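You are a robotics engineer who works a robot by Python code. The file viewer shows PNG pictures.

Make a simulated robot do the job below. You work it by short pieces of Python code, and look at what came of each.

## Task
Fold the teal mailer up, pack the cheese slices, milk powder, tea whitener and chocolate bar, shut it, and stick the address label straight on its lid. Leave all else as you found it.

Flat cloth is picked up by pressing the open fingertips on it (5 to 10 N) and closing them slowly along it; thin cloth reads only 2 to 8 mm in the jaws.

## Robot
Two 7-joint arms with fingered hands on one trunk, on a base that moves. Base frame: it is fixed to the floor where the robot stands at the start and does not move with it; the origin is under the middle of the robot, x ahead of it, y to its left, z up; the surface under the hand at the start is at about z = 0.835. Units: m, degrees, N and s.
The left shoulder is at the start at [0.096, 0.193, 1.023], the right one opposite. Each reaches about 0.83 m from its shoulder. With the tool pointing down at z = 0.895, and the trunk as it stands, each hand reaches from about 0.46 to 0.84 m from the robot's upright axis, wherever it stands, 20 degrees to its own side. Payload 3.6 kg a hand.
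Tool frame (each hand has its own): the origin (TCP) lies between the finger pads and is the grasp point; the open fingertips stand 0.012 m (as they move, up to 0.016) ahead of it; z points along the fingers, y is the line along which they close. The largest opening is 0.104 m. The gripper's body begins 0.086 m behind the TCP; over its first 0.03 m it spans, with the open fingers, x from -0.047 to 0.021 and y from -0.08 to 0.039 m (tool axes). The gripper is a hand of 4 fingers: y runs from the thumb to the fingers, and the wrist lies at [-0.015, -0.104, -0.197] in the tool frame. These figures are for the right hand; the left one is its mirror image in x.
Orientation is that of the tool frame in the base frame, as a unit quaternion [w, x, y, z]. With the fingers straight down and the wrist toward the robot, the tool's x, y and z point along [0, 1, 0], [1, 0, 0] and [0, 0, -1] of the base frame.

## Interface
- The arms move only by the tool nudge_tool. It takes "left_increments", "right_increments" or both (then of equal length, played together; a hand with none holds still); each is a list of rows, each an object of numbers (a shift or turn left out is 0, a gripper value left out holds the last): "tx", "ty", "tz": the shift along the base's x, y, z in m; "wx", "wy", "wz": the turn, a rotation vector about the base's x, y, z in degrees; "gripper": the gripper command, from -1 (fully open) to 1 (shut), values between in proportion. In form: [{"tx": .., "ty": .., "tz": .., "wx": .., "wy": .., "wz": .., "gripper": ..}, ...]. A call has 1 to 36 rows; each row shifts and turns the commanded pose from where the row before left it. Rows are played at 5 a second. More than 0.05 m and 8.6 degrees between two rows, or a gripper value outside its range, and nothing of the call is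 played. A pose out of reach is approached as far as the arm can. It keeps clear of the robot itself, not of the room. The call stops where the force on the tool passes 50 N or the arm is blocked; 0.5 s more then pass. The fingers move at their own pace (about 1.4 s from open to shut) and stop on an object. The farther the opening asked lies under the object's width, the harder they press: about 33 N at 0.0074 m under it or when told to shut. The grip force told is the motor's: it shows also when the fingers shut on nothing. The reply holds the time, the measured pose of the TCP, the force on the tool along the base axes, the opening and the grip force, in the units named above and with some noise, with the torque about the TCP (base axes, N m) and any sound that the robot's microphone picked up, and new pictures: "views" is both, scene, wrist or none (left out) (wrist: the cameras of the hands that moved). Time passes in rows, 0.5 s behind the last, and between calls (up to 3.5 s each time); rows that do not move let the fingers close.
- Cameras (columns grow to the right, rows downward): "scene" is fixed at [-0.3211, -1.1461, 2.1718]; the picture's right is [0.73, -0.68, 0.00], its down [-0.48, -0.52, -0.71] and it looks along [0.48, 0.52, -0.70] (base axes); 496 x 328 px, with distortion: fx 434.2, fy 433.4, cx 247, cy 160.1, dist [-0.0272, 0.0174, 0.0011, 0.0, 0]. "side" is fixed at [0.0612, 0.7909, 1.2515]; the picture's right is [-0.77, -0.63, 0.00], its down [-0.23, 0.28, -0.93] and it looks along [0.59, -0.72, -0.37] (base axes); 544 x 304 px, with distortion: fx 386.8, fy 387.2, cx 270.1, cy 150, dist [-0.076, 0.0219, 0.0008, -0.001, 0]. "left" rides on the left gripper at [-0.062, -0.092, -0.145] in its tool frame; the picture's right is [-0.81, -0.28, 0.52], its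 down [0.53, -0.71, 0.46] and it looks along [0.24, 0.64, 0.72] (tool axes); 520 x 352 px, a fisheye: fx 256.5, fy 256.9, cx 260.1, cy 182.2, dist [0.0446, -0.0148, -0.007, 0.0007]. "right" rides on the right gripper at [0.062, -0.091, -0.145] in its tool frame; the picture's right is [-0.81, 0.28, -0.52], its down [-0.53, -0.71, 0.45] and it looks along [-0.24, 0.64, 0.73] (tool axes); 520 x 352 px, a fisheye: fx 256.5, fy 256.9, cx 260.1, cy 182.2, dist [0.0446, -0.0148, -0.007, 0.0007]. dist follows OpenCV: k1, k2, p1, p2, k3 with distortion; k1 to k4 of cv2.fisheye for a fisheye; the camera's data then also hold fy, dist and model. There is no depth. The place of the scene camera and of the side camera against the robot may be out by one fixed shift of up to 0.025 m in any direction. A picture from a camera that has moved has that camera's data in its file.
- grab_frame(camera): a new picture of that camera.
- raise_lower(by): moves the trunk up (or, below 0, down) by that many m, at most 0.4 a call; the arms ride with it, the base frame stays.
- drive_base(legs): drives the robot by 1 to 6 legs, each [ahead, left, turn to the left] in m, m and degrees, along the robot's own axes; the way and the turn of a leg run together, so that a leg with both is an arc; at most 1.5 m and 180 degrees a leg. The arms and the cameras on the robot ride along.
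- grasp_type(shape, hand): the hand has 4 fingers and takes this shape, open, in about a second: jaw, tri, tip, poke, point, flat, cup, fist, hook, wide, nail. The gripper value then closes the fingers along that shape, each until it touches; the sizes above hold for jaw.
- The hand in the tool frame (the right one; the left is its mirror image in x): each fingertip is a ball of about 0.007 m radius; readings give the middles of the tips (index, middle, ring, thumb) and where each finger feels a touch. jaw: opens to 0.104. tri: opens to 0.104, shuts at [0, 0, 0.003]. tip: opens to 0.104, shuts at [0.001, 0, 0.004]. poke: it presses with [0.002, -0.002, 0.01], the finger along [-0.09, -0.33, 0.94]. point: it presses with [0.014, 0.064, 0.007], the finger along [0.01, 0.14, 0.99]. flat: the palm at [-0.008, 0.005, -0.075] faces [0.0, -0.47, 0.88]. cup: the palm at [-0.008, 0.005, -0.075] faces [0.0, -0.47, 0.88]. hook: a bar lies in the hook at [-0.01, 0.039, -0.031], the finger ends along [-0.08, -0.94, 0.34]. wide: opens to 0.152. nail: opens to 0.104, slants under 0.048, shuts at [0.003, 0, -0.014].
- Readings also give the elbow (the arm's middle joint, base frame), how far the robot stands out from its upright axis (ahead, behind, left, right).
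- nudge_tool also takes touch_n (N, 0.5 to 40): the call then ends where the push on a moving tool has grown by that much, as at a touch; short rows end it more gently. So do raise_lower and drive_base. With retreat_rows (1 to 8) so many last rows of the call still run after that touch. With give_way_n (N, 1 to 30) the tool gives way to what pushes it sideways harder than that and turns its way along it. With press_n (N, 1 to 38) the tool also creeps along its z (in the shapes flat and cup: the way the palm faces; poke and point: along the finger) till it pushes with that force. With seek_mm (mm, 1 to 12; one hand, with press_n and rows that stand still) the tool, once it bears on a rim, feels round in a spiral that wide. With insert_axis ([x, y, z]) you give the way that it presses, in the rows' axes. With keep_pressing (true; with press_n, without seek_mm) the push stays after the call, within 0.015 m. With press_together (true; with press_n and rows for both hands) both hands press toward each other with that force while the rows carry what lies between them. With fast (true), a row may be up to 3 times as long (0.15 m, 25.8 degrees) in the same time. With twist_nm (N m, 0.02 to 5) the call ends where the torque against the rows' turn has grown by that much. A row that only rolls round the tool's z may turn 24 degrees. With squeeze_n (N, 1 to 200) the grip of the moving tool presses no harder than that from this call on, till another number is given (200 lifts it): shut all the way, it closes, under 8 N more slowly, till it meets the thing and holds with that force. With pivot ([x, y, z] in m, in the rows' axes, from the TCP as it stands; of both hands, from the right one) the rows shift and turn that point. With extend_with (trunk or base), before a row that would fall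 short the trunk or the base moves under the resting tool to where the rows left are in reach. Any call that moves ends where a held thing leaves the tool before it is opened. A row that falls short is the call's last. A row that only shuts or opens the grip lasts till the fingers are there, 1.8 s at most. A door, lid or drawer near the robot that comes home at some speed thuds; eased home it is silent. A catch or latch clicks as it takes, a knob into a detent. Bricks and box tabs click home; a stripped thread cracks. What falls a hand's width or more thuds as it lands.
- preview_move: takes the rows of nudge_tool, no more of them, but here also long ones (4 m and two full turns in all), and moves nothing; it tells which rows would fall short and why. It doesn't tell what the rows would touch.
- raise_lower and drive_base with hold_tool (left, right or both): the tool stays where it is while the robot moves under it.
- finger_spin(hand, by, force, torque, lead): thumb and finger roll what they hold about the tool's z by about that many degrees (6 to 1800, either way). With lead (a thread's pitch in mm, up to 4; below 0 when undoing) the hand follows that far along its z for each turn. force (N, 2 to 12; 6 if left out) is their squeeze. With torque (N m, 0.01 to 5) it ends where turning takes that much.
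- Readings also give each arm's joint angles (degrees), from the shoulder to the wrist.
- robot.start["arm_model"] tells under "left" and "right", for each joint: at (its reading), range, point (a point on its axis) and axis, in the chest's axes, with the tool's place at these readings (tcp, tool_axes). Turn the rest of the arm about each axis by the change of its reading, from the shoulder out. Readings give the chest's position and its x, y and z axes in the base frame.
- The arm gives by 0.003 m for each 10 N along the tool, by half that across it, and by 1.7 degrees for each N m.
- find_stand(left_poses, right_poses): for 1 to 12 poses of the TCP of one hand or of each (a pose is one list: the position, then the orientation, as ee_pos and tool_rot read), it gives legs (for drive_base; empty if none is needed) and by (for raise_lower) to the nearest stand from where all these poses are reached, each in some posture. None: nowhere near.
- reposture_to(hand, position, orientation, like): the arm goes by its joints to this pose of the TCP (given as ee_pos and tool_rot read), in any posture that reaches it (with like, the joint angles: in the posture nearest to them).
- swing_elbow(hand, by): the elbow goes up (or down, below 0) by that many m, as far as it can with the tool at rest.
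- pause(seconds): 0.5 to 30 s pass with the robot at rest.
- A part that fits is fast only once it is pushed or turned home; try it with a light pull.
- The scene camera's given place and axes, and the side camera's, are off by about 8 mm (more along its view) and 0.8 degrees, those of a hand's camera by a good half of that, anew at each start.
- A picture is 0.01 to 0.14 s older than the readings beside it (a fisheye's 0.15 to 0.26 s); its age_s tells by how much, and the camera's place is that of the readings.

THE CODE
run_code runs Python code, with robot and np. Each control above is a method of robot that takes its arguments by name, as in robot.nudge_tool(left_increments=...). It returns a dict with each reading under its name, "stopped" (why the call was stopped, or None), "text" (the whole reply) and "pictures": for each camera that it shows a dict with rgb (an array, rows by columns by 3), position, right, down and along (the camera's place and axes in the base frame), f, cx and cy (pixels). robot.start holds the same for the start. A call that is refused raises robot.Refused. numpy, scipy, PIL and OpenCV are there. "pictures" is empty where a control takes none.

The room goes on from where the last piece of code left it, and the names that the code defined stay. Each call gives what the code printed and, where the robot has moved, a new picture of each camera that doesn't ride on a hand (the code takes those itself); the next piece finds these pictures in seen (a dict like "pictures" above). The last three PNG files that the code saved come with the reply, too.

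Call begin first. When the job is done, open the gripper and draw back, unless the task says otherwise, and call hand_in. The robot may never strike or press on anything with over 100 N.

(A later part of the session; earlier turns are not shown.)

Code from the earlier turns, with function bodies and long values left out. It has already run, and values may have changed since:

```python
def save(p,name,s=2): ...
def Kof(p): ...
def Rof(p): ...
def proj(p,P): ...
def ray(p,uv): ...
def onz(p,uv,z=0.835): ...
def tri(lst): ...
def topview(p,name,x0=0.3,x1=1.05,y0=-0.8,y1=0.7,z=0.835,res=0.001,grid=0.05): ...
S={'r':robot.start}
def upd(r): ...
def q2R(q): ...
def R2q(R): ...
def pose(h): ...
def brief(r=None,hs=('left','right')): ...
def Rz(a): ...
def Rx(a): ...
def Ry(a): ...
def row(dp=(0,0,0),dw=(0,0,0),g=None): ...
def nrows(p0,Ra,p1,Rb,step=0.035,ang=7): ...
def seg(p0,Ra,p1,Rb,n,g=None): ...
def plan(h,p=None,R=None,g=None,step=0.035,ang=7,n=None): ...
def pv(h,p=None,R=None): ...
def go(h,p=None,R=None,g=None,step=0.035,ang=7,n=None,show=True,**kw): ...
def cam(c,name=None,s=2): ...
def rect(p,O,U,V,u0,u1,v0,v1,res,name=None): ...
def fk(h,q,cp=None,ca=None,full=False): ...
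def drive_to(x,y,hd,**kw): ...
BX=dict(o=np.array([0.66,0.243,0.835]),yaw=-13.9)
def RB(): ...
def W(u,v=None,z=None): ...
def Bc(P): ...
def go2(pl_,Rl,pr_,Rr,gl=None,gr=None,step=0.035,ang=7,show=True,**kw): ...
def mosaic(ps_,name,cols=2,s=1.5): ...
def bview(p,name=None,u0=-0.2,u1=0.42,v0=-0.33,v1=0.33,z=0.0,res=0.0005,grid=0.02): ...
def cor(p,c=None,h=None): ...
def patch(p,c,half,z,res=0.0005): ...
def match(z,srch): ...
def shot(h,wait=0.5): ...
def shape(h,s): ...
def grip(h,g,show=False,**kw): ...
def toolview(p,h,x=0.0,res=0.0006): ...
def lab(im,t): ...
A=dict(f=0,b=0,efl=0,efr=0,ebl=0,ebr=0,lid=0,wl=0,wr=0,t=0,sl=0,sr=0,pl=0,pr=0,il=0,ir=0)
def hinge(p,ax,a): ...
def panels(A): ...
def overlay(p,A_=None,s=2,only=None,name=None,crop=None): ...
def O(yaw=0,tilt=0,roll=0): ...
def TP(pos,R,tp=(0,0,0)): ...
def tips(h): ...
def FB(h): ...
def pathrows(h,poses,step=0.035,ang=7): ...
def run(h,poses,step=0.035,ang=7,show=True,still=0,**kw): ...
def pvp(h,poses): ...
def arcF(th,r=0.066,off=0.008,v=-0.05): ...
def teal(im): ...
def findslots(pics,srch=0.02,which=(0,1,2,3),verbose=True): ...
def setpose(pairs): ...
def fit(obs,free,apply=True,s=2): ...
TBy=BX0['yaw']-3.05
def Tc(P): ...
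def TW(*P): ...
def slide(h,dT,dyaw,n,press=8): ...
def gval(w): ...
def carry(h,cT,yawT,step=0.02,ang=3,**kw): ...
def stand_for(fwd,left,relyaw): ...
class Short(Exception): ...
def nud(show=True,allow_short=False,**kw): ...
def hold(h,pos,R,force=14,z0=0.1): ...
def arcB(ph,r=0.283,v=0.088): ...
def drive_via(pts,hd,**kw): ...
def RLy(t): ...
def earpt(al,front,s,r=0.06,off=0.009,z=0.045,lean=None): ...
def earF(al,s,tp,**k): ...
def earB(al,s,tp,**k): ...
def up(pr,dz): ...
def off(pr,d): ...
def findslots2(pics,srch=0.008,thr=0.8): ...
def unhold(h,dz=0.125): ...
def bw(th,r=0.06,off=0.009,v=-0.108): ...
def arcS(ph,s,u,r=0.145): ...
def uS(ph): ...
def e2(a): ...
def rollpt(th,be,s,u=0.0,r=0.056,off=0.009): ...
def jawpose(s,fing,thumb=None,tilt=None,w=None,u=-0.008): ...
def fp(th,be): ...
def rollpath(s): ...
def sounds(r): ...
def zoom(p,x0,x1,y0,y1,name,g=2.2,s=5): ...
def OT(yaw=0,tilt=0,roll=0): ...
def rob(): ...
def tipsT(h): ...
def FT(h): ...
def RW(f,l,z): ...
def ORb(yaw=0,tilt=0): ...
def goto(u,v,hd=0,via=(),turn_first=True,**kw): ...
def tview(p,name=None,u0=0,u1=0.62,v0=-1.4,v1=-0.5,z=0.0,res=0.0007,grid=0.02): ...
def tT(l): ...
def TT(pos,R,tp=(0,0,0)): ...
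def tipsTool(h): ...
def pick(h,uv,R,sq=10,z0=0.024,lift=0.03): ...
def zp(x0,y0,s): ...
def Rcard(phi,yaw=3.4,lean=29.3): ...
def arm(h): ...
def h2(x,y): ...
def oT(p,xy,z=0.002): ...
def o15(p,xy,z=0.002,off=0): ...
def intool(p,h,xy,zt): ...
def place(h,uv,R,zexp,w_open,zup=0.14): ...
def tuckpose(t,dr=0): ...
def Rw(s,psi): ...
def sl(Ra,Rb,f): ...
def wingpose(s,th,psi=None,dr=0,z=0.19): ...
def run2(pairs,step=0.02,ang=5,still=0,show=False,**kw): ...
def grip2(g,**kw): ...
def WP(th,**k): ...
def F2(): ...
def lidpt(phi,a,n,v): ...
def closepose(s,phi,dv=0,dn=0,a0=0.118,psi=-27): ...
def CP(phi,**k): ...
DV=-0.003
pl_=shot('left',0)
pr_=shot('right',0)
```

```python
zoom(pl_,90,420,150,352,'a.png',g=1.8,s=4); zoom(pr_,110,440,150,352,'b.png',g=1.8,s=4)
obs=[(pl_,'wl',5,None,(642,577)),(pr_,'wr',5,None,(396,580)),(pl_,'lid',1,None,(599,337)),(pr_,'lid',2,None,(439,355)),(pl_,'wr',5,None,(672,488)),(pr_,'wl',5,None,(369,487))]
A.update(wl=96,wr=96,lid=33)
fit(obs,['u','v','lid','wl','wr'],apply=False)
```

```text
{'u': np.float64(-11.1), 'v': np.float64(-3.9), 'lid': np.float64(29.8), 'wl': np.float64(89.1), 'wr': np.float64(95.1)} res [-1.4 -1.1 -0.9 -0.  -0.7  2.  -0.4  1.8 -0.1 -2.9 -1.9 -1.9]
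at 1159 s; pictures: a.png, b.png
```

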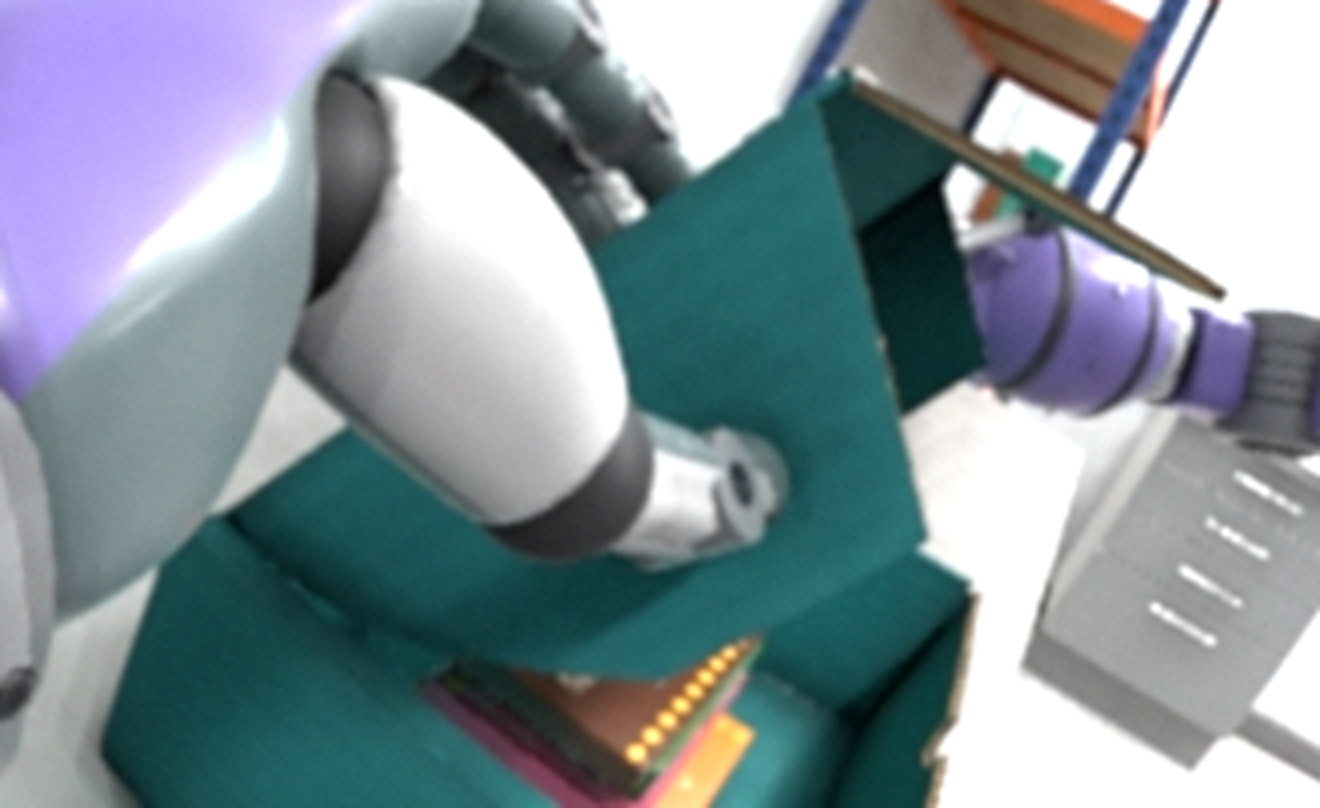

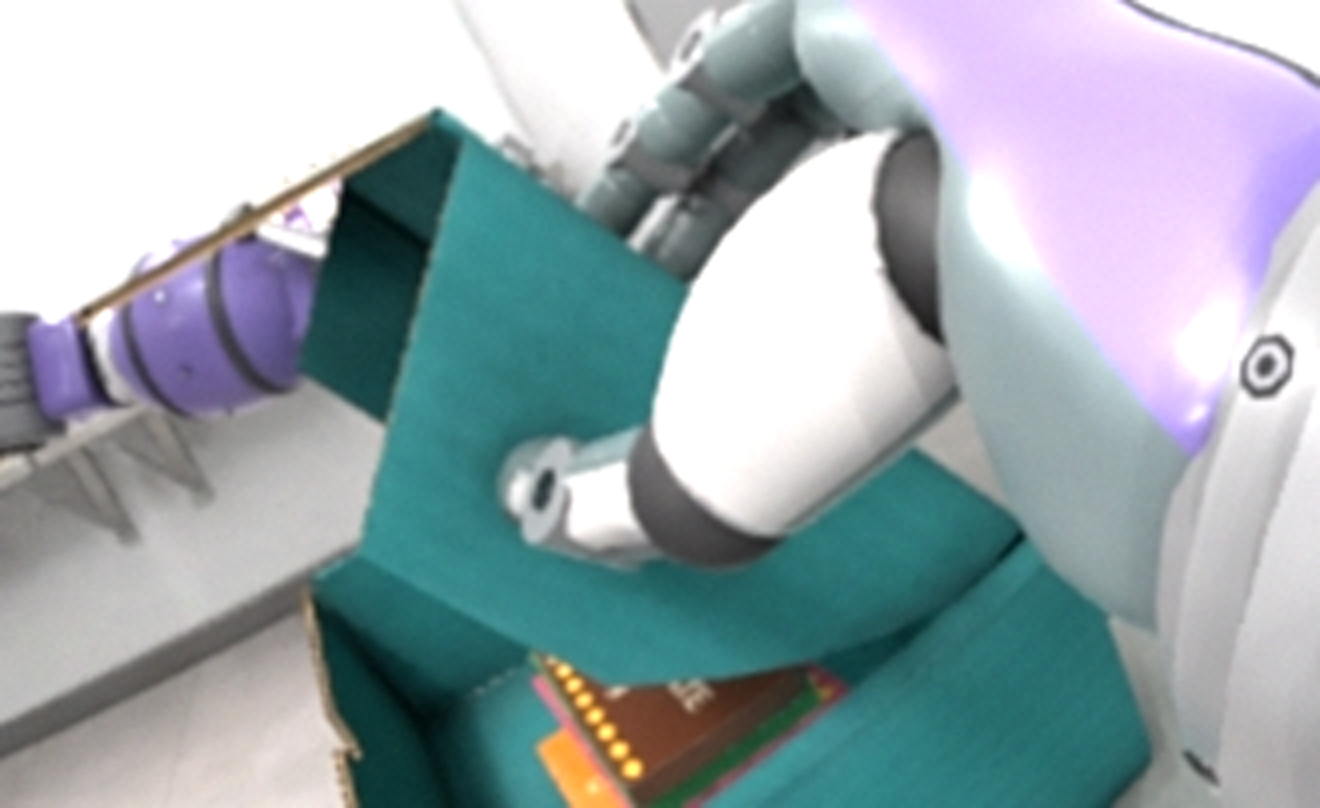

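```python
HG=np.array([0.075,0,0.080])
def CP2(phi,dl=-0.0075,dr=-0.003): return (closepose(1,phi,dv=dl,a0=0.114),closepose(-1,phi,dv=dr,a0=0.114))
r=run2([CP2(25)],step=0.002,ang=2,still=2); print(F2())
for p0,p1 in((27,35),(37,45)):
    r=run2([CP2(x) for x in np.arange(p0,p1+0.1,2)],still=3); print(p1,F2(),r.get('left_touch'),r.get('right_touch'))
print(arm('left'),arm('right'))
pl_=shot('left',0); pr_=shot('right',0); zoom(pl_,90,420,150,352,'a.png',g=1.8,s=4); zoom(pr_,110,440,150,352,'b.png',g=1.8,s=4)
```

```text
(array([2. , 2.7, 1.7]), array([-0.2, -1.1, -0.2]))
35 (array([ 1.2, -0.1,  2.2]), array([-0.1, -2.6, -0.5])) [[-0.0053, 0.0231, 0.0064], [0.0112, 0.0229, 0.0066], None, [0.0, -0.0247, 0.0085]] [None, None, None, [0.0005, -0.0261, 0.0087]]
45 (array([-1.2,  1.2,  1. ]), array([ 0.5, -1. ,  0.9])) [[-0.0059, 0.0231, 0.0069], None, None, [0.0, -0.0263, 0.0077]] [[0.0074, 0.0234, 0.0064], None, None, [-0.0004, -0.0249, 0.008]]
{'sh': array([-0.287, -0.147,  0.322]), 'el': array([-0.184,  0.119,  0.192]), 'wr': array([0.086, 0.03 , 0.137])} {'sh': array([-0.246, -0.53 ,  0.322]), 'el': array([-0.09 , -0.77 ,  0.194]), 'wr': array([ 0.155, -0.626,  0.135])}
at 1164 s; pictures: scene, side, a.png, b.png
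```

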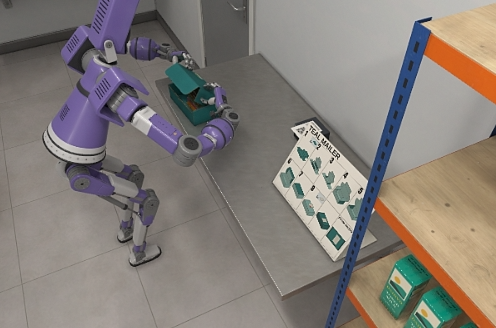

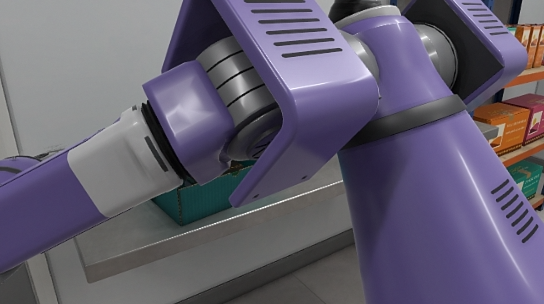

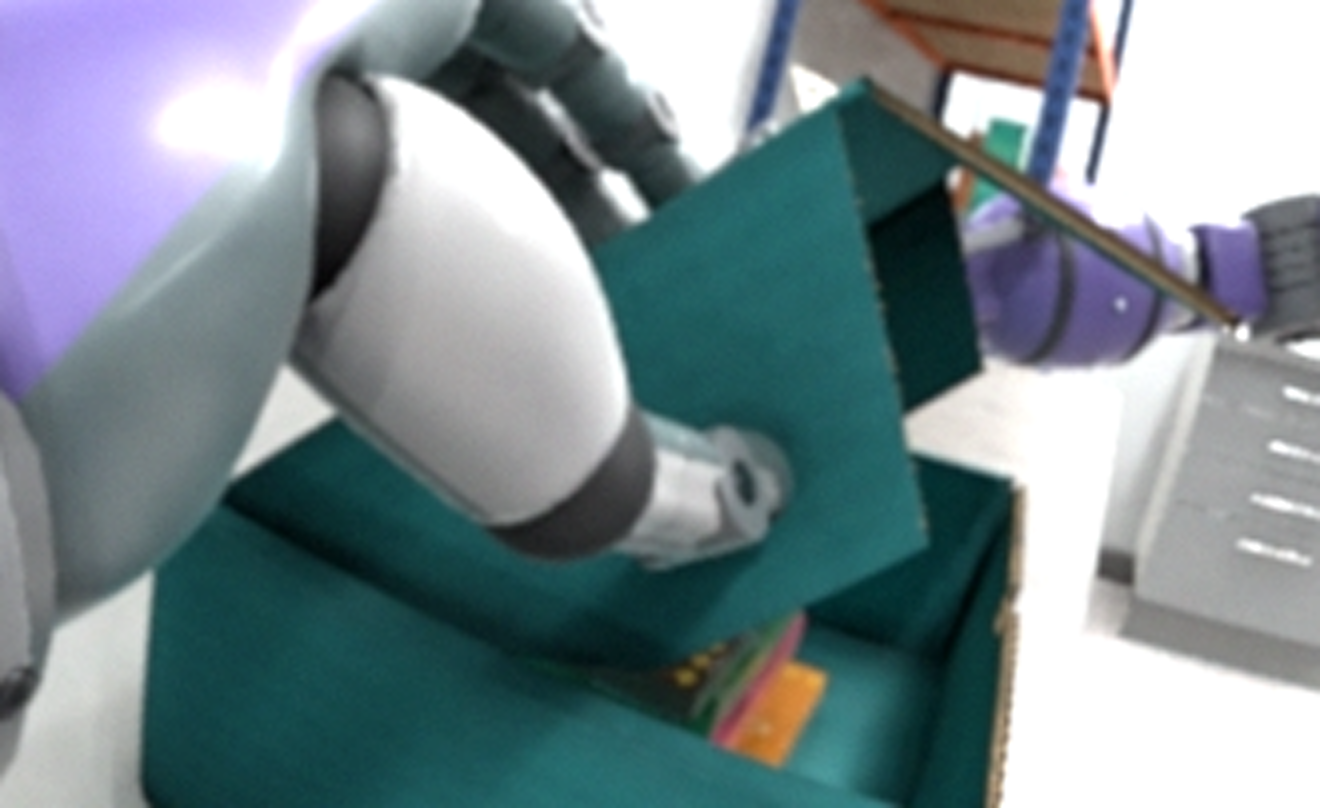

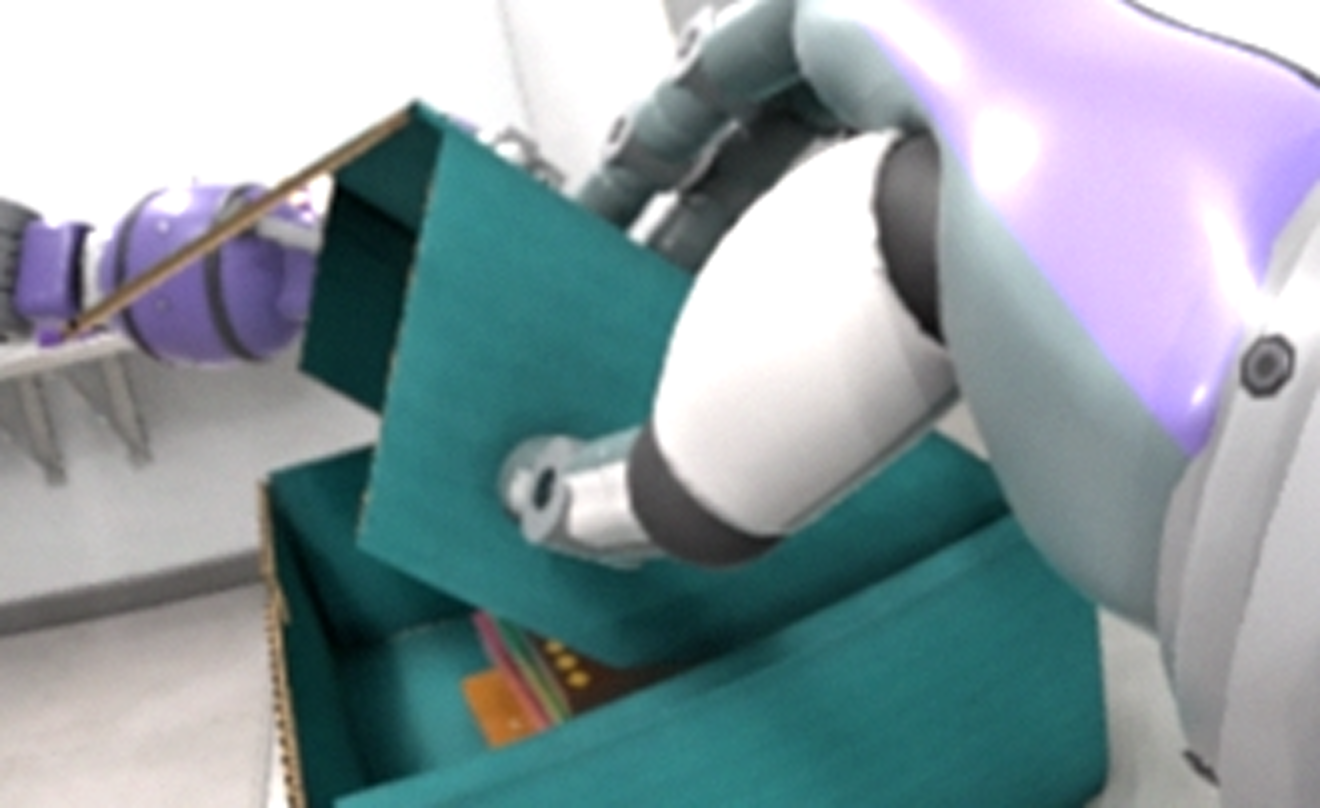

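```python
r=run2([CP2(x) for x in np.arange(46,58.1,2)],still=3); print(F2(),r.get('left_touch'),r.get('right_touch'))
print(arm('left'),arm('right'))
pl_=shot('left',0); pr_=shot('right',0); ps_=shot('side',0) if False else None
A.update(b=93,lid=55,wl=93,wr=93,t=64)
overlay(pl_,A,name='a.png'); overlay(pr_,A,name='b.png')
```

```text
(array([1.1, 2.2, 1.3]), array([ 0.4, -1.6,  0.1])) [[-0.0058, 0.0227, 0.0072], [0.0107, 0.0233, 0.0068], None, [-0.0005, -0.0255, 0.0085]] [[0.0059, 0.0225, 0.0073], [-0.0105, 0.023, 0.007], None, [0.0, -0.026, 0.0082]]
{'sh': array([-0.287, -0.147,  0.322]), 'el': array([-0.195,  0.116,  0.179]), 'wr': array([0.075, 0.031, 0.116])} {'sh': array([-0.246, -0.53 ,  0.322]), 'el': array([-0.101, -0.77 ,  0.182]), 'wr': array([ 0.142, -0.627,  0.117])}
at 1167 s; pictures: scene, side, a.png, b.png
```

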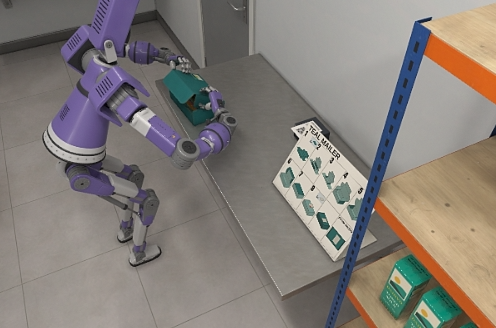

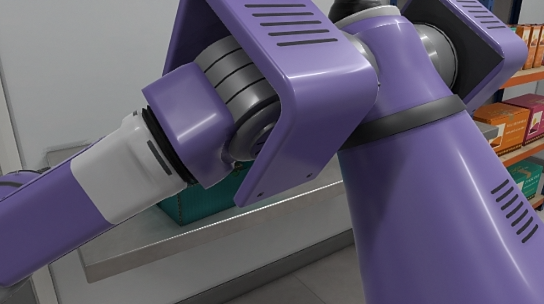

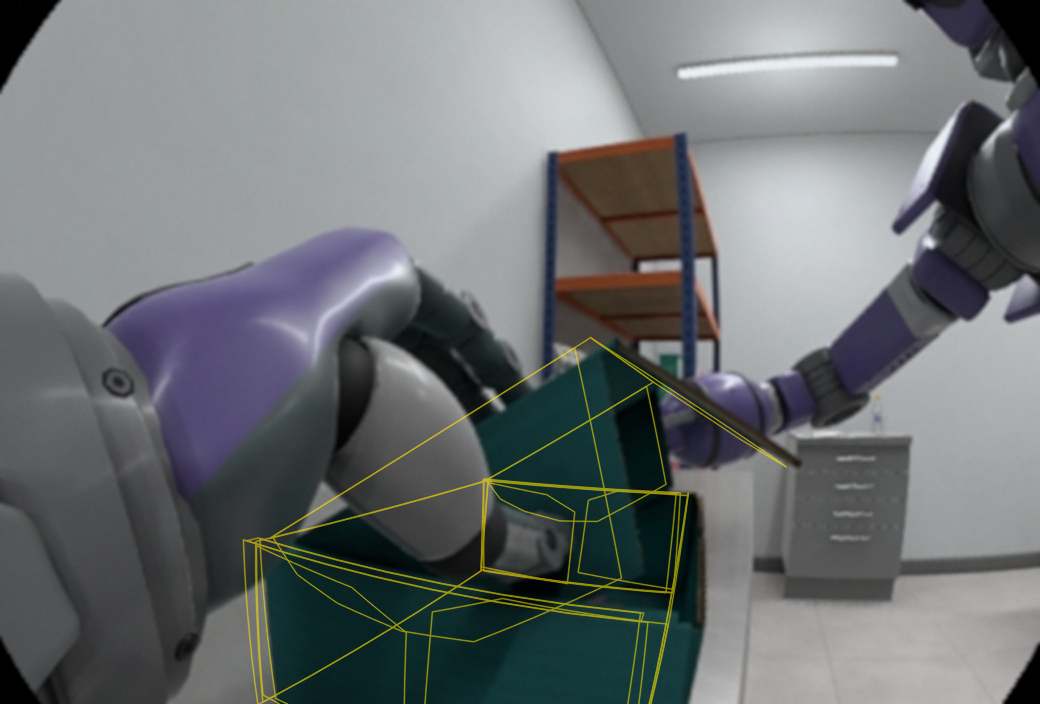

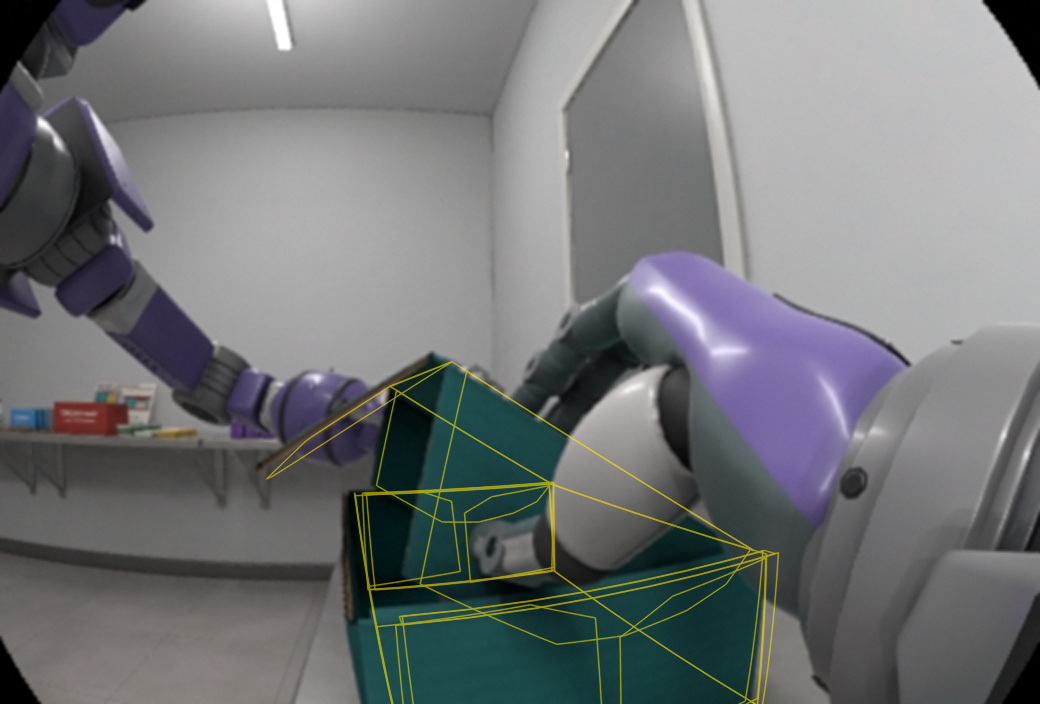

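```python
obs=[(pl_,'f',1,None,(706,624)),(pl_,'f',2,None,(699,494)),(pl_,'lid',1,None,(612,341)),(pl_,'wl',5,None,(645,584)),(pl_,'t',3,None,(801,465)),
     (pr_,'f',2,None,(347,619)),(pr_,'f',1,None,(343,493)),(pr_,'lid',2,None,(432,354)),(pr_,'wr',5,None,(399,588)),(pr_,'t',4,None,(257,468))]
BX0=dict(BX); A.update(b=88,lid=58,f=86)
fit(obs,['u','v','yaw','lid','t','wl','wr'],apply=True)
overlay(pl_,A,name='a.png'); overlay(pr_,A,name='b.png')
print(A, Tc(BX['o']),BX['yaw']-TBy); print(tips('left'),tips('right')); P=panels(A); print(P['lid'],P['t'][3],P['f'][1])
```

```text
{'u': np.float64(-12.8), 'v': np.float64(2.3), 'yaw': np.float64(0.3), 'lid': np.float64(59.8), 't': np.float64(63.7), 'wl': np.float64(91.1), 'wr': np.float64(89.9)} res [ 1.8 -0.4  1.4 -0.4 -2.  -3.2 -2.8 -0.9  2.2 -0.4 -2.6  0.9 -1.9 -0.2  2.   3.1  3.2 -1.3 -2.3  3.4]
{'f': 86, 'b': 88, 'efl': 90, 'efr': 90, 'ebl': 90, 'ebr': 90, 'lid': 59.8239792669439, 'wl': 91.14853559310409, 'wr': 89.89480071246705, 't': 63.71471924031221, 'sl': 90, 'sr': 90, 'pl': 90, 'pr': 90, 'il': 90, 'ir': 90} [ 0.1148 -0.2934  0.    ] 6.220340623005358
[[-0.0093  0.0879  0.1507]
 [ 0.0053  0.0887  0.1415]
 [ 0.0198  0.0915  0.1352]
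 [-0.0307  0.1153  0.1054]] [[-0.0119 -0.0945  0.1498]
 [ 0.0038 -0.0938  0.1425]
 [ 0.0185 -0.0981  0.1344]
 [-0.0328 -0.1216  0.1034]]
[[ 0.0838  0.1175  0.081 ]
 [-0.0516  0.1175  0.1662]
 [-0.0516 -0.1175  0.1662]
 [ 0.0838 -0.1175  0.081 ]] [-0.1164  0.098   0.1264] [-0.0867  0.126   0.0818]
at 1167 s; pictures: a.png, b.png
```

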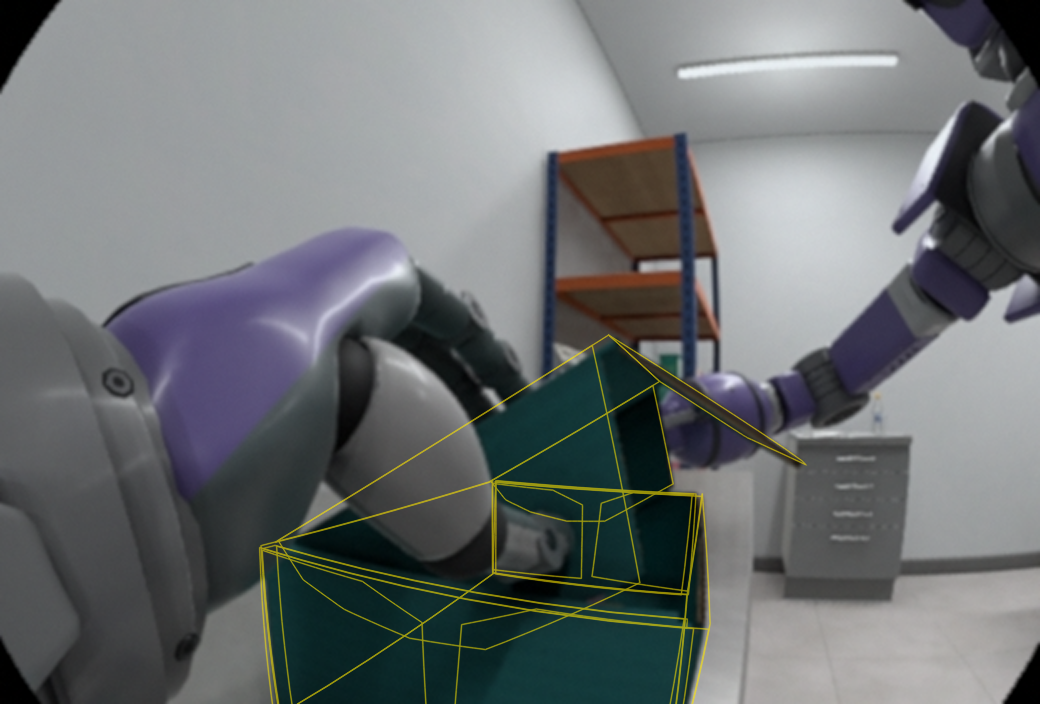

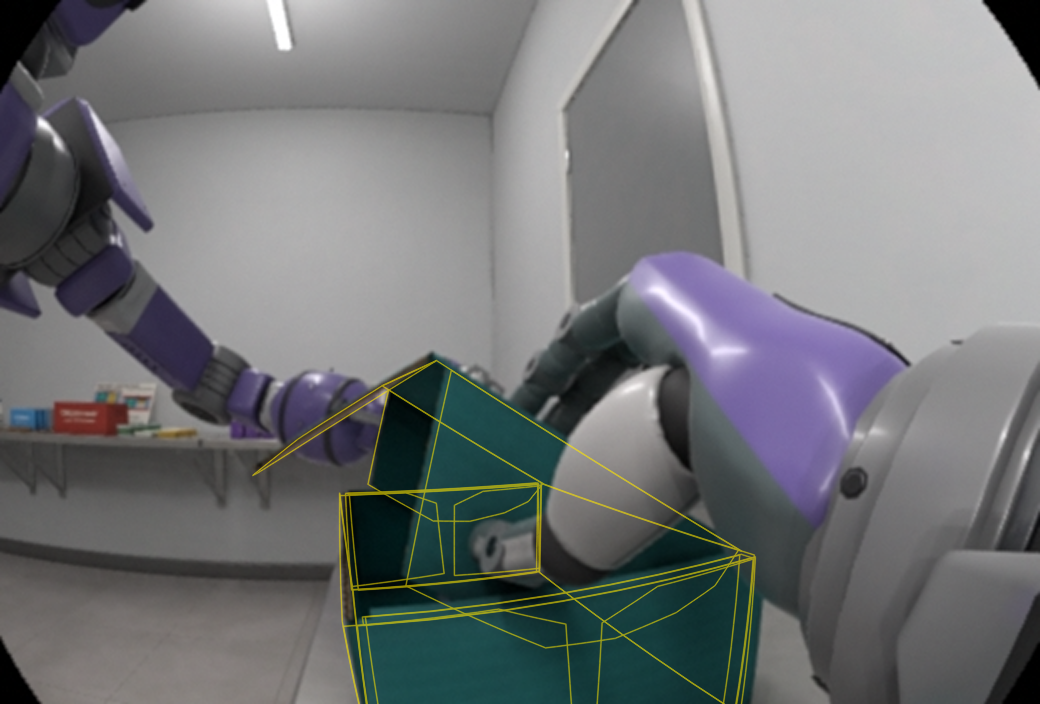

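```python
HG=np.array([0.0838,0,0.0805])
def lid2(e,a,n,v=0.0): return lidpt(90-e,a,n,v)
GAP=0.060
def tuckpush(e,t,r=0.042,lift=0.0,v=0.005):
    tt=np.radians(t); th=np.array([0.16+r*np.cos(tt)+0.0085*np.sin(tt), r*np.sin(tt)-0.0085*np.cos(tt)])
    nf=-0.0085-lift; af=th[0]-np.sqrt(GAP**2-(th[1]-nf)**2)
    Pt,Pf=lid2(e,th[0],th[1],v),lid2(e,af,nf,v); d=Pf-Pt; tilt=np.degrees(np.arctan2(d[2],d[0])); R=O(0,tilt)
    return (TP((Pt+Pf)/2,R,(0,0,0.0035)),R),tilt,af,Pt
for e,t in((32,56),(32,64),(32,80),(32,102),(24,102),(19,100)): print(e,t,tuckpush(e,t)[1:])
p,R=pose('right'); b=Bc(p)
(p0,R0_),_,_,_=tuckpush(32,57,lift=0.002)
ps=[(W(b[0],b[1]-0.06,b[2]+0.005),R),(W(-0.03,-0.19,0.20),sl(R,R0_,0.3)),(W(-0.05,-0.10,0.23),sl(R,R0_,0.75)),(p0+[0,0,0.045],R0_,gval(GAP-0.014))]
ok=pvp('right',ps+[(p0,R0_)]+[tuckpush(e,t)[0] for e,t in((32,80),(32,102),(20,102))])
```

```text
32 56 (np.float64(7.99898004561347), np.float64(0.14456956817521385), array([-0.0937,  0.005 ,  0.156 ]))
32 64 (np.float64(13.130859714319582), np.float64(0.14372194032402083), array([-0.092 ,  0.005 ,  0.1502]))
32 80 (np.float64(21.748772437848455), np.float64(0.14018447378434035), array([-0.0863,  0.005 ,  0.1398]))
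32 102 (np.float64(26.850902194628887), np.float64(0.1285459501850217), array([-0.0742,  0.005 ,  0.1287]))
24 102 (np.float64(34.85090219462886), np.float64(0.1285459501850217), array([-0.0794,  0.005 ,  0.1063]))
19 100 (np.float64(39.82965363092583), np.float64(0.13002258784353735), array([-0.0824,  0.005 ,  0.0924]))
right right hand would fall short: row 3, 4, 5, 6, 7, 8 (row 3: joint 4, 7 at its end (1 is at the shoulder); short by 0.037 m and 16.0 degrees; another posture of the arm reaches the last pose; with extend_with the robot looks for a place from which the rows are in reach)
at 1167 s; pictures: scene, side
```

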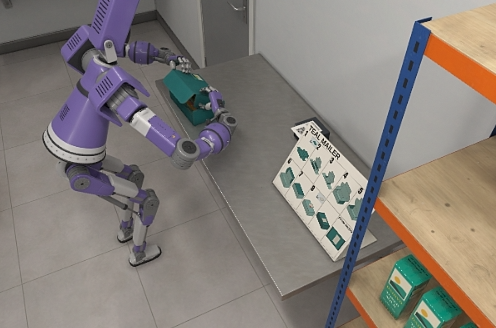

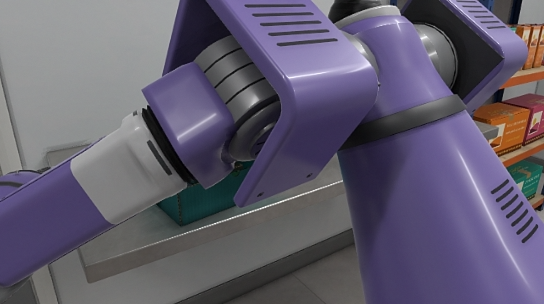

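```python
p,R=pose('right'); b=Bc(p)
run('right',[(W(b[0],b[1]-0.03,b[2]+0.003),R)],step=0.005,show=False); print(F2())
run('right',[(W(b[0],-0.21,0.16),R),(W(0.0,-0.24,0.19),Rw(-1,0))],step=0.02,show=False); print(S['right_joint angles'],F2())
L0=pose('left')
t=Tc(W(-0.495,0,0))
goto(t[0],t[1],BX['yaw']-TBy-14,hold_tool='left')
print(Bc(pose('left')[0]),Bc(L0[0]),Bc(pose('right')[0]),S['right_joint angles'],F2())
pl_=shot('left'); pr_=shot('right',0); overlay(pl_,A,name='a.png'); overlay(pr_,A,name='b.png')
```

```text
(array([1. , 1.1, 1.4]), array([-0.8, -0.1,  0.3]))
[53.9, 88.6, -51.6, 108.7, 23.9, 39.0, 138.6] (array([0.3, 0.7, 1.1]), array([-0.8,  0.8,  0.6]))
[0.1524, 0.3436, -24.8] None box coords [-0.4958 -0.0023  0.0004]
rob [-0.3778 -0.3494 -7.85  ] [0.521, 0.261, 0.557, 0.57]
[-0.0168  0.1047  0.1281] [-0.0169  0.1044  0.1277] [-0.1107 -0.3418  0.1911] [53.9, 88.6, -51.6, 108.8, 23.9, 38.9, 138.6] (array([-0.9,  0.9,  0.5]), array([-0.1,  0.3, -0.7]))
at 1177 s; pictures: scene, side, a.png, b.png
```

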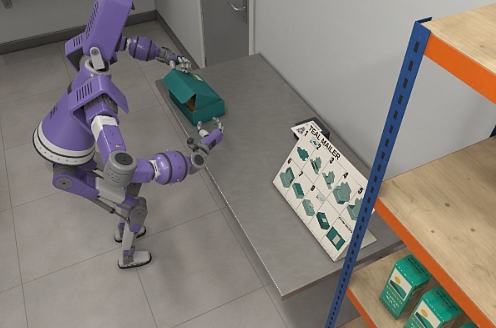

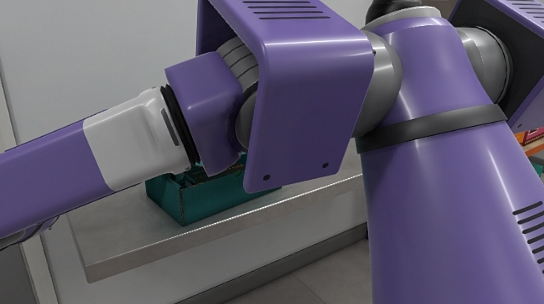

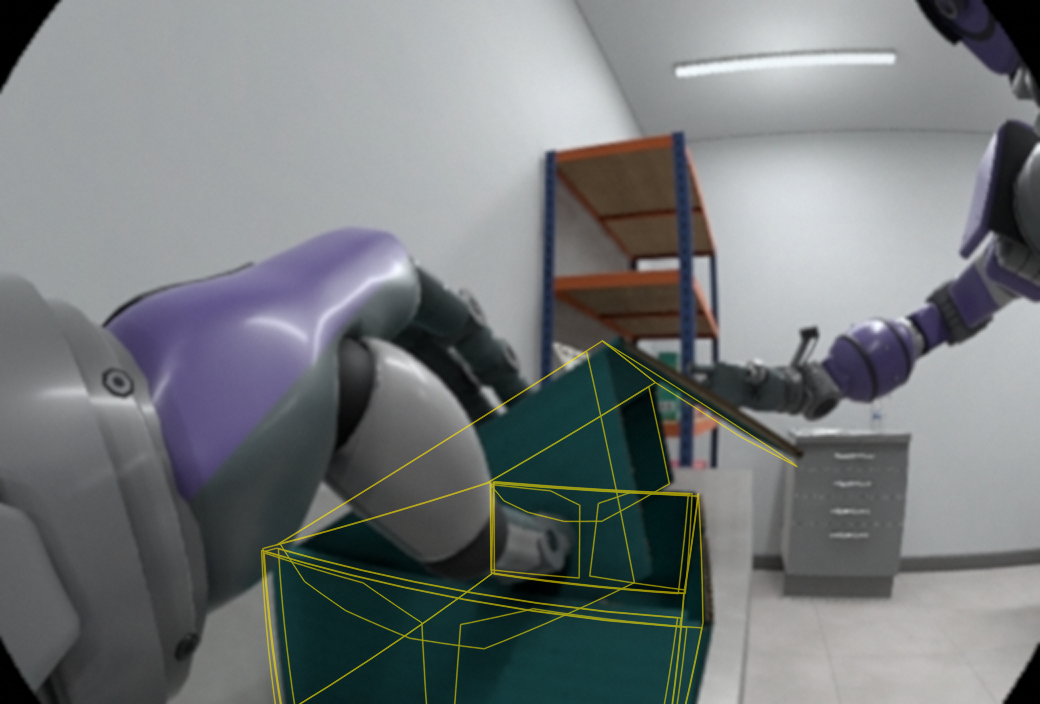

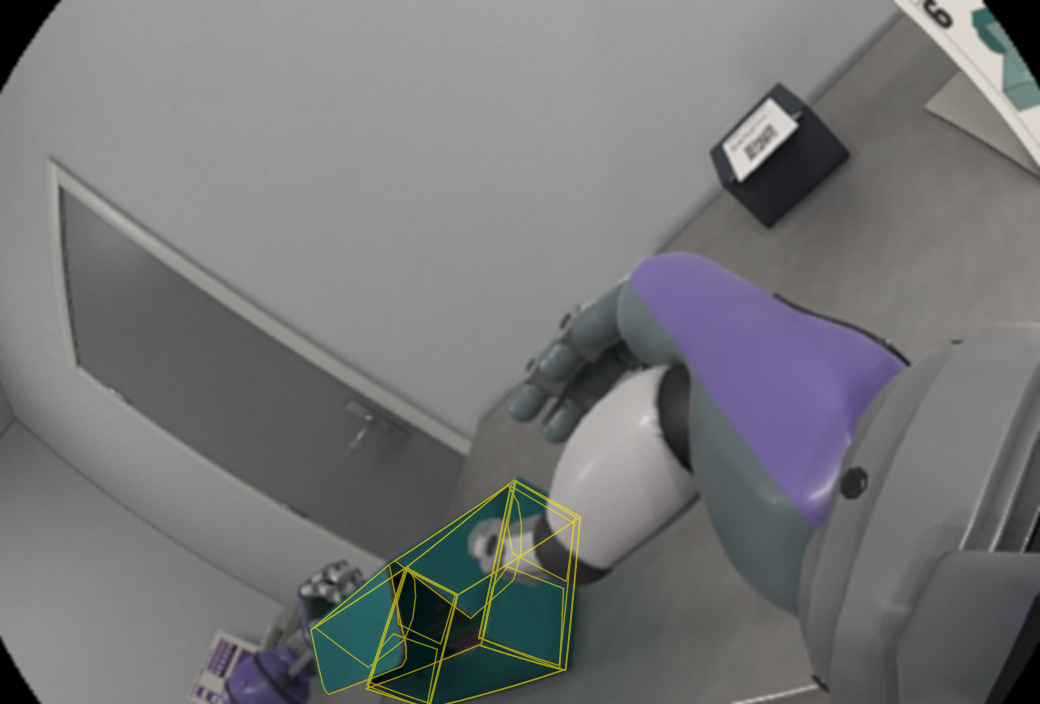

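```python
(p0,R0_),_,_,_=tuckpush(32,57,lift=0.002)
ps=[(W(-0.03,-0.27,0.20),Rw(-1,20)),(W(0.0,-0.23,0.21),Rw(-1,55)),(W(-0.02,-0.20,0.22),sl(Rw(-1,55),R0_,0.5)),(W(-0.05,-0.12,0.23),R0_),(p0+[0,0,0.045],R0_,gval(GAP-0.014))]
ok=pvp('right',ps+[(p0,R0_)]+[tuckpush(e,t)[0] for e,t in((32,80),(32,102),(20,102))])
if ok:
    for q in ps: run('right',[q],step=0.025,ang=6,show=False); print(S['right_joint angles'])
    pl_=shot('left'); pr_=shot('right',0); overlay(pl_,A,name='a.png'); overlay(pr_,A,name='b.png')
```

```text
right every row is in reach
[62.4, 72.5, -50.6, 114.0, 18.6, 12.7, 140.8]
[35.1, 28.2, -19.0, 134.8, -8.2, -45.0, 124.4]
[69.0, 50.1, -36.3, 139.4, 28.0, -68.3, 93.6]
[107.6, 28.0, -61.1, 131.5, 47.4, -104.7, 70.3]
[128.5, 8.6, -83.9, 123.3, 54.0, -99.1, 96.7]
at 1187 s; pictures: scene, side, a.png, b.png
```

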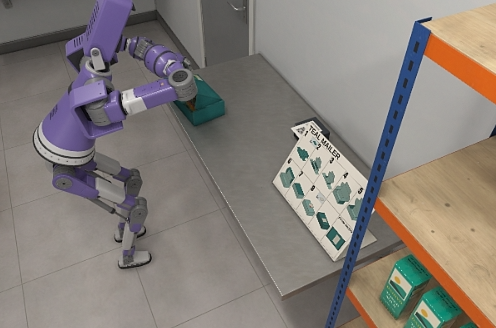

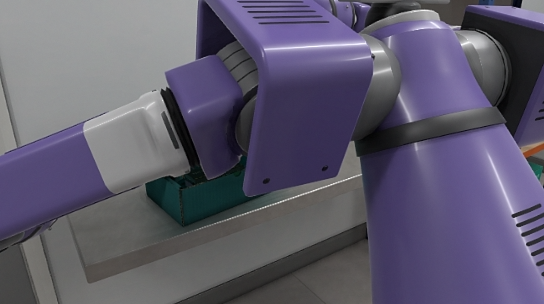

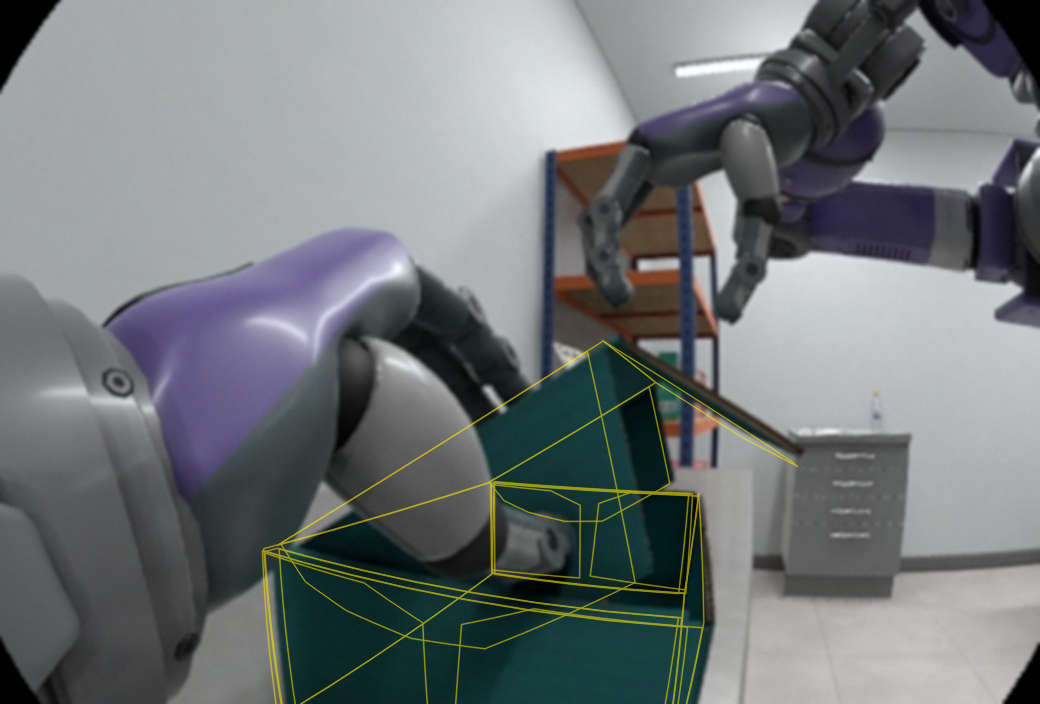

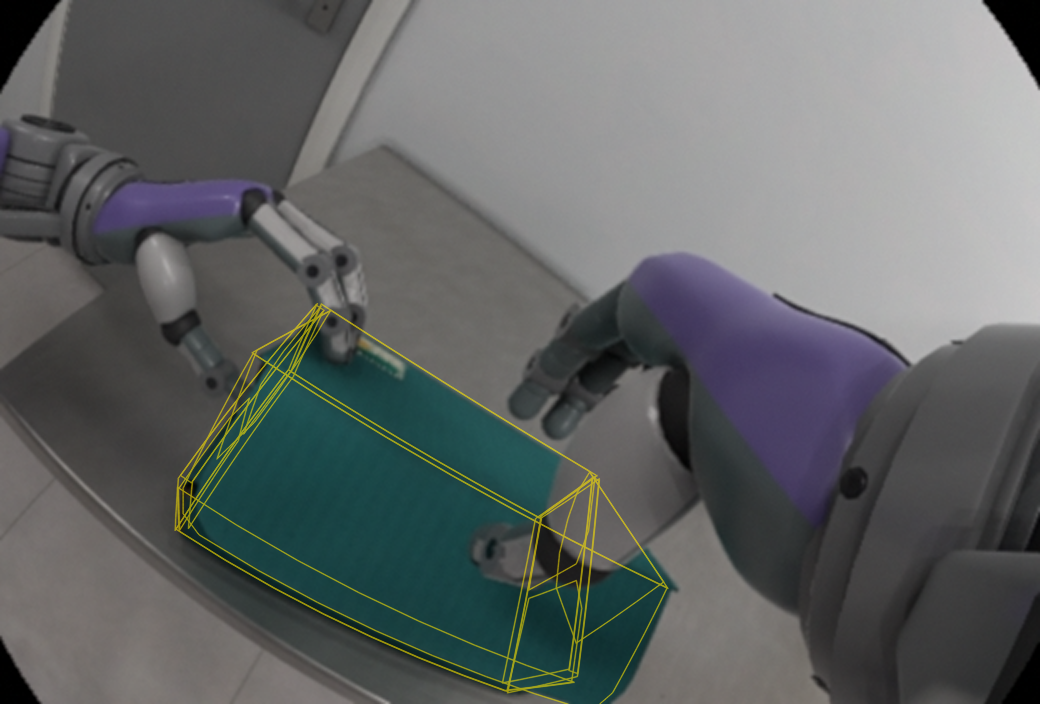

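```python
BX['o']=W(-0.004,0,0)
(p0,R0_),_,_,_=tuckpush(32.5,60,lift=0.0)
run('right',[(p0+[0,0,0.012],R0_)],step=0.01,show=False)
r=run('right',[(p0,R0_)],step=0.002,show=False,still=3); print(F2(),r.get('left_touch'),r.get('right_touch'),tips('right'))
pl_=shot('left',0); pr_=shot('right',0); overlay(pl_,A,name='a.png'); overlay(pr_,A,name='b.png')
```

```text
(array([-0.3,  0.9, -1.3]), array([ 0.6, -0.6,  1.5])) [None, None, None, [-0.0002, -0.0264, 0.0077]] [None, [-0.0104, 0.029, 0.0126], None, None] [[-0.0325  0.0115  0.1638]
 [-0.0325 -0.0056  0.1642]
 [-0.032  -0.023   0.1692]
 [-0.0926  0.0048  0.1558]]
at 1191 s; pictures: scene, side, a.png, b.png
```

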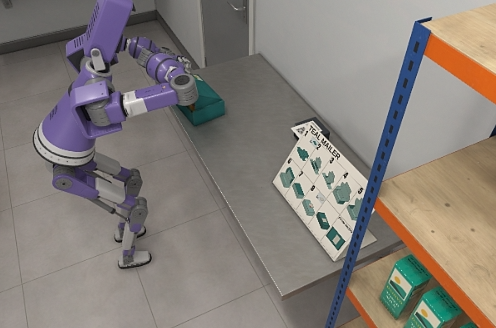

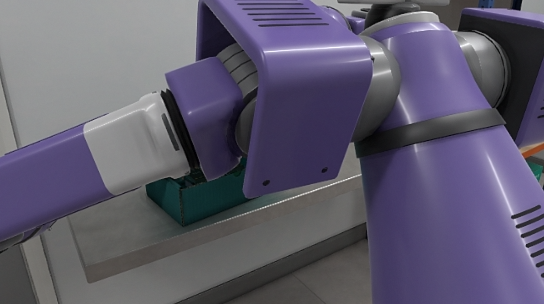

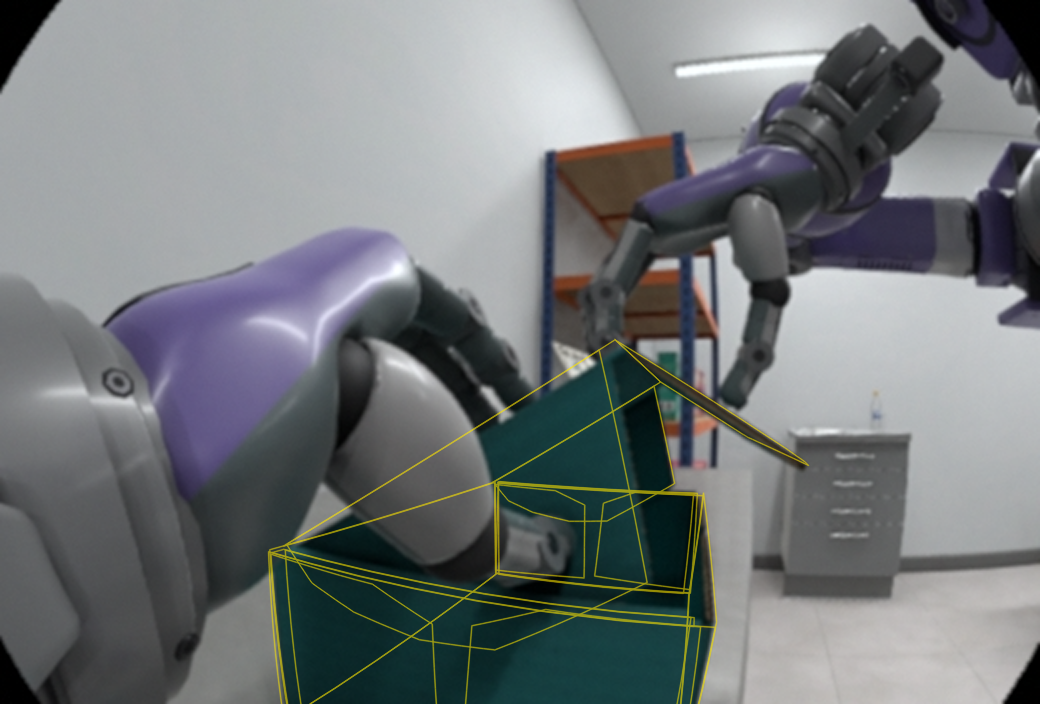

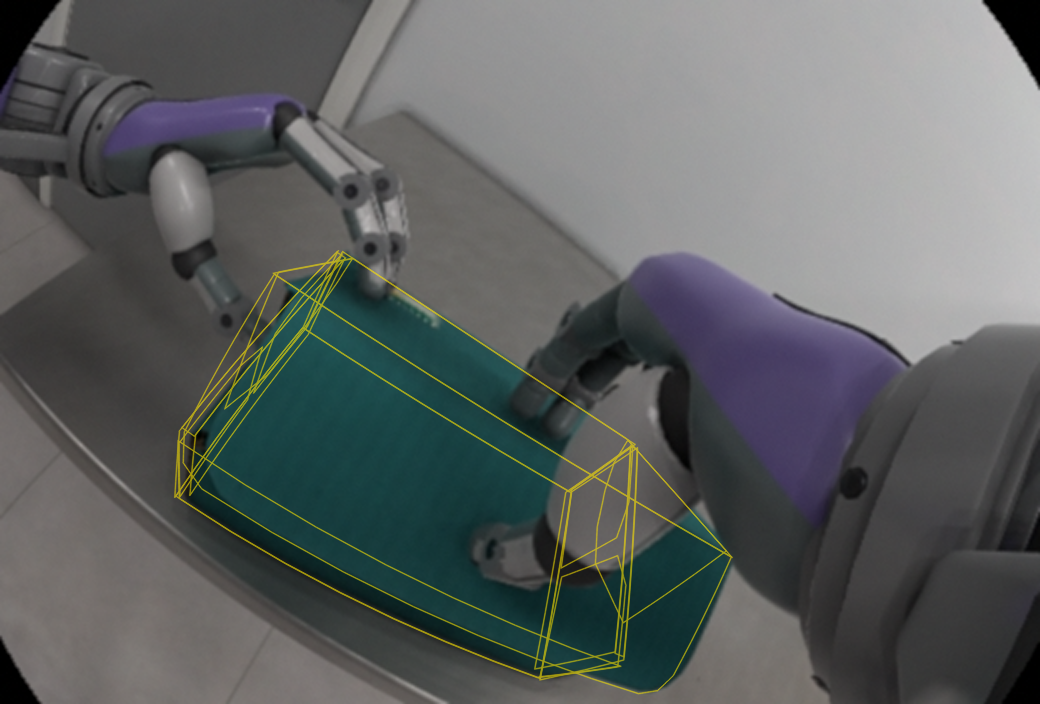

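```python
p,R=pose('left'); b=Bc(p); Rb_=O(-87,0)
ps=[(W(b[0],b[1]+0.03,b[2]+0.003),R),(W(0.0,0.19,0.15),R),(W(0.09,0.16,0.16),sl(R,Rb_,0.6),-1),(W(0.125,0.04,0.14),Rb_),(W(0.125,0.0,0.10),Rb_),(W(0.112,0.0,0.06),Rb_)]
if pvp('left',ps+[(W(0.09,0.0,0.06),Rb_)]):
    run('left',ps[:1],step=0.005,show=False); print(F2())
    for q in ps[1:]: run('left',[q],step=0.02,show=False); print(S['left_joint angles'],F2())
    print(tips('left'),arm('left'))
pl_=shot('left'); pr_=shot('right',0); overlay(pl_,A,name='a.png'); overlay(pr_,A,name='b.png')
```

```text
left every row is in reach
(array([-0.7, -0.7, -0.3]), array([ 0.2, -0.5,  1.2]))
[48.5, 77.2, -41.1, 81.0, 5.8, 76.3, 97.1] (array([ 0.9, -0.2, -0.8]), array([ 0.2,  1.1, -0.6]))
[88.6, 62.7, -49.0, 70.9, -48.1, 81.0, 119.4] (array([-0.5,  0.4,  0.9]), array([ 0.7, -0.4, -0.7]))
[103.5, 45.3, -62.2, 76.0, -78.2, 77.2, 133.8] (array([-0.3,  0. ,  0.2]), array([0.1, 0. , 0.1]))
[100.7, 40.0, -64.3, 74.1, -81.3, 72.5, 135.0] (array([0.4, 0.7, 1.1]), array([ 1.4, -1.3,  0.5]))
[95.7, 41.5, -65.0, 77.4, -83.0, 67.5, 134.3] (array([ 0.1,  0. , -0.3]), array([-0. ,  0.7,  0.2]))
[[ 0.1103 -0.0572  0.0562]
 [ 0.1276 -0.0584  0.0548]
 [ 0.1443 -0.0574  0.058 ]
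 [ 0.1095  0.0595  0.0576]] {'sh': array([-0.28 , -0.168,  0.328]), 'el': array([-0.021, -0.015,  0.241]), 'wr': array([ 0.22 , -0.175,  0.257])}
at 1201 s; pictures: scene, side, a.png, b.png
```

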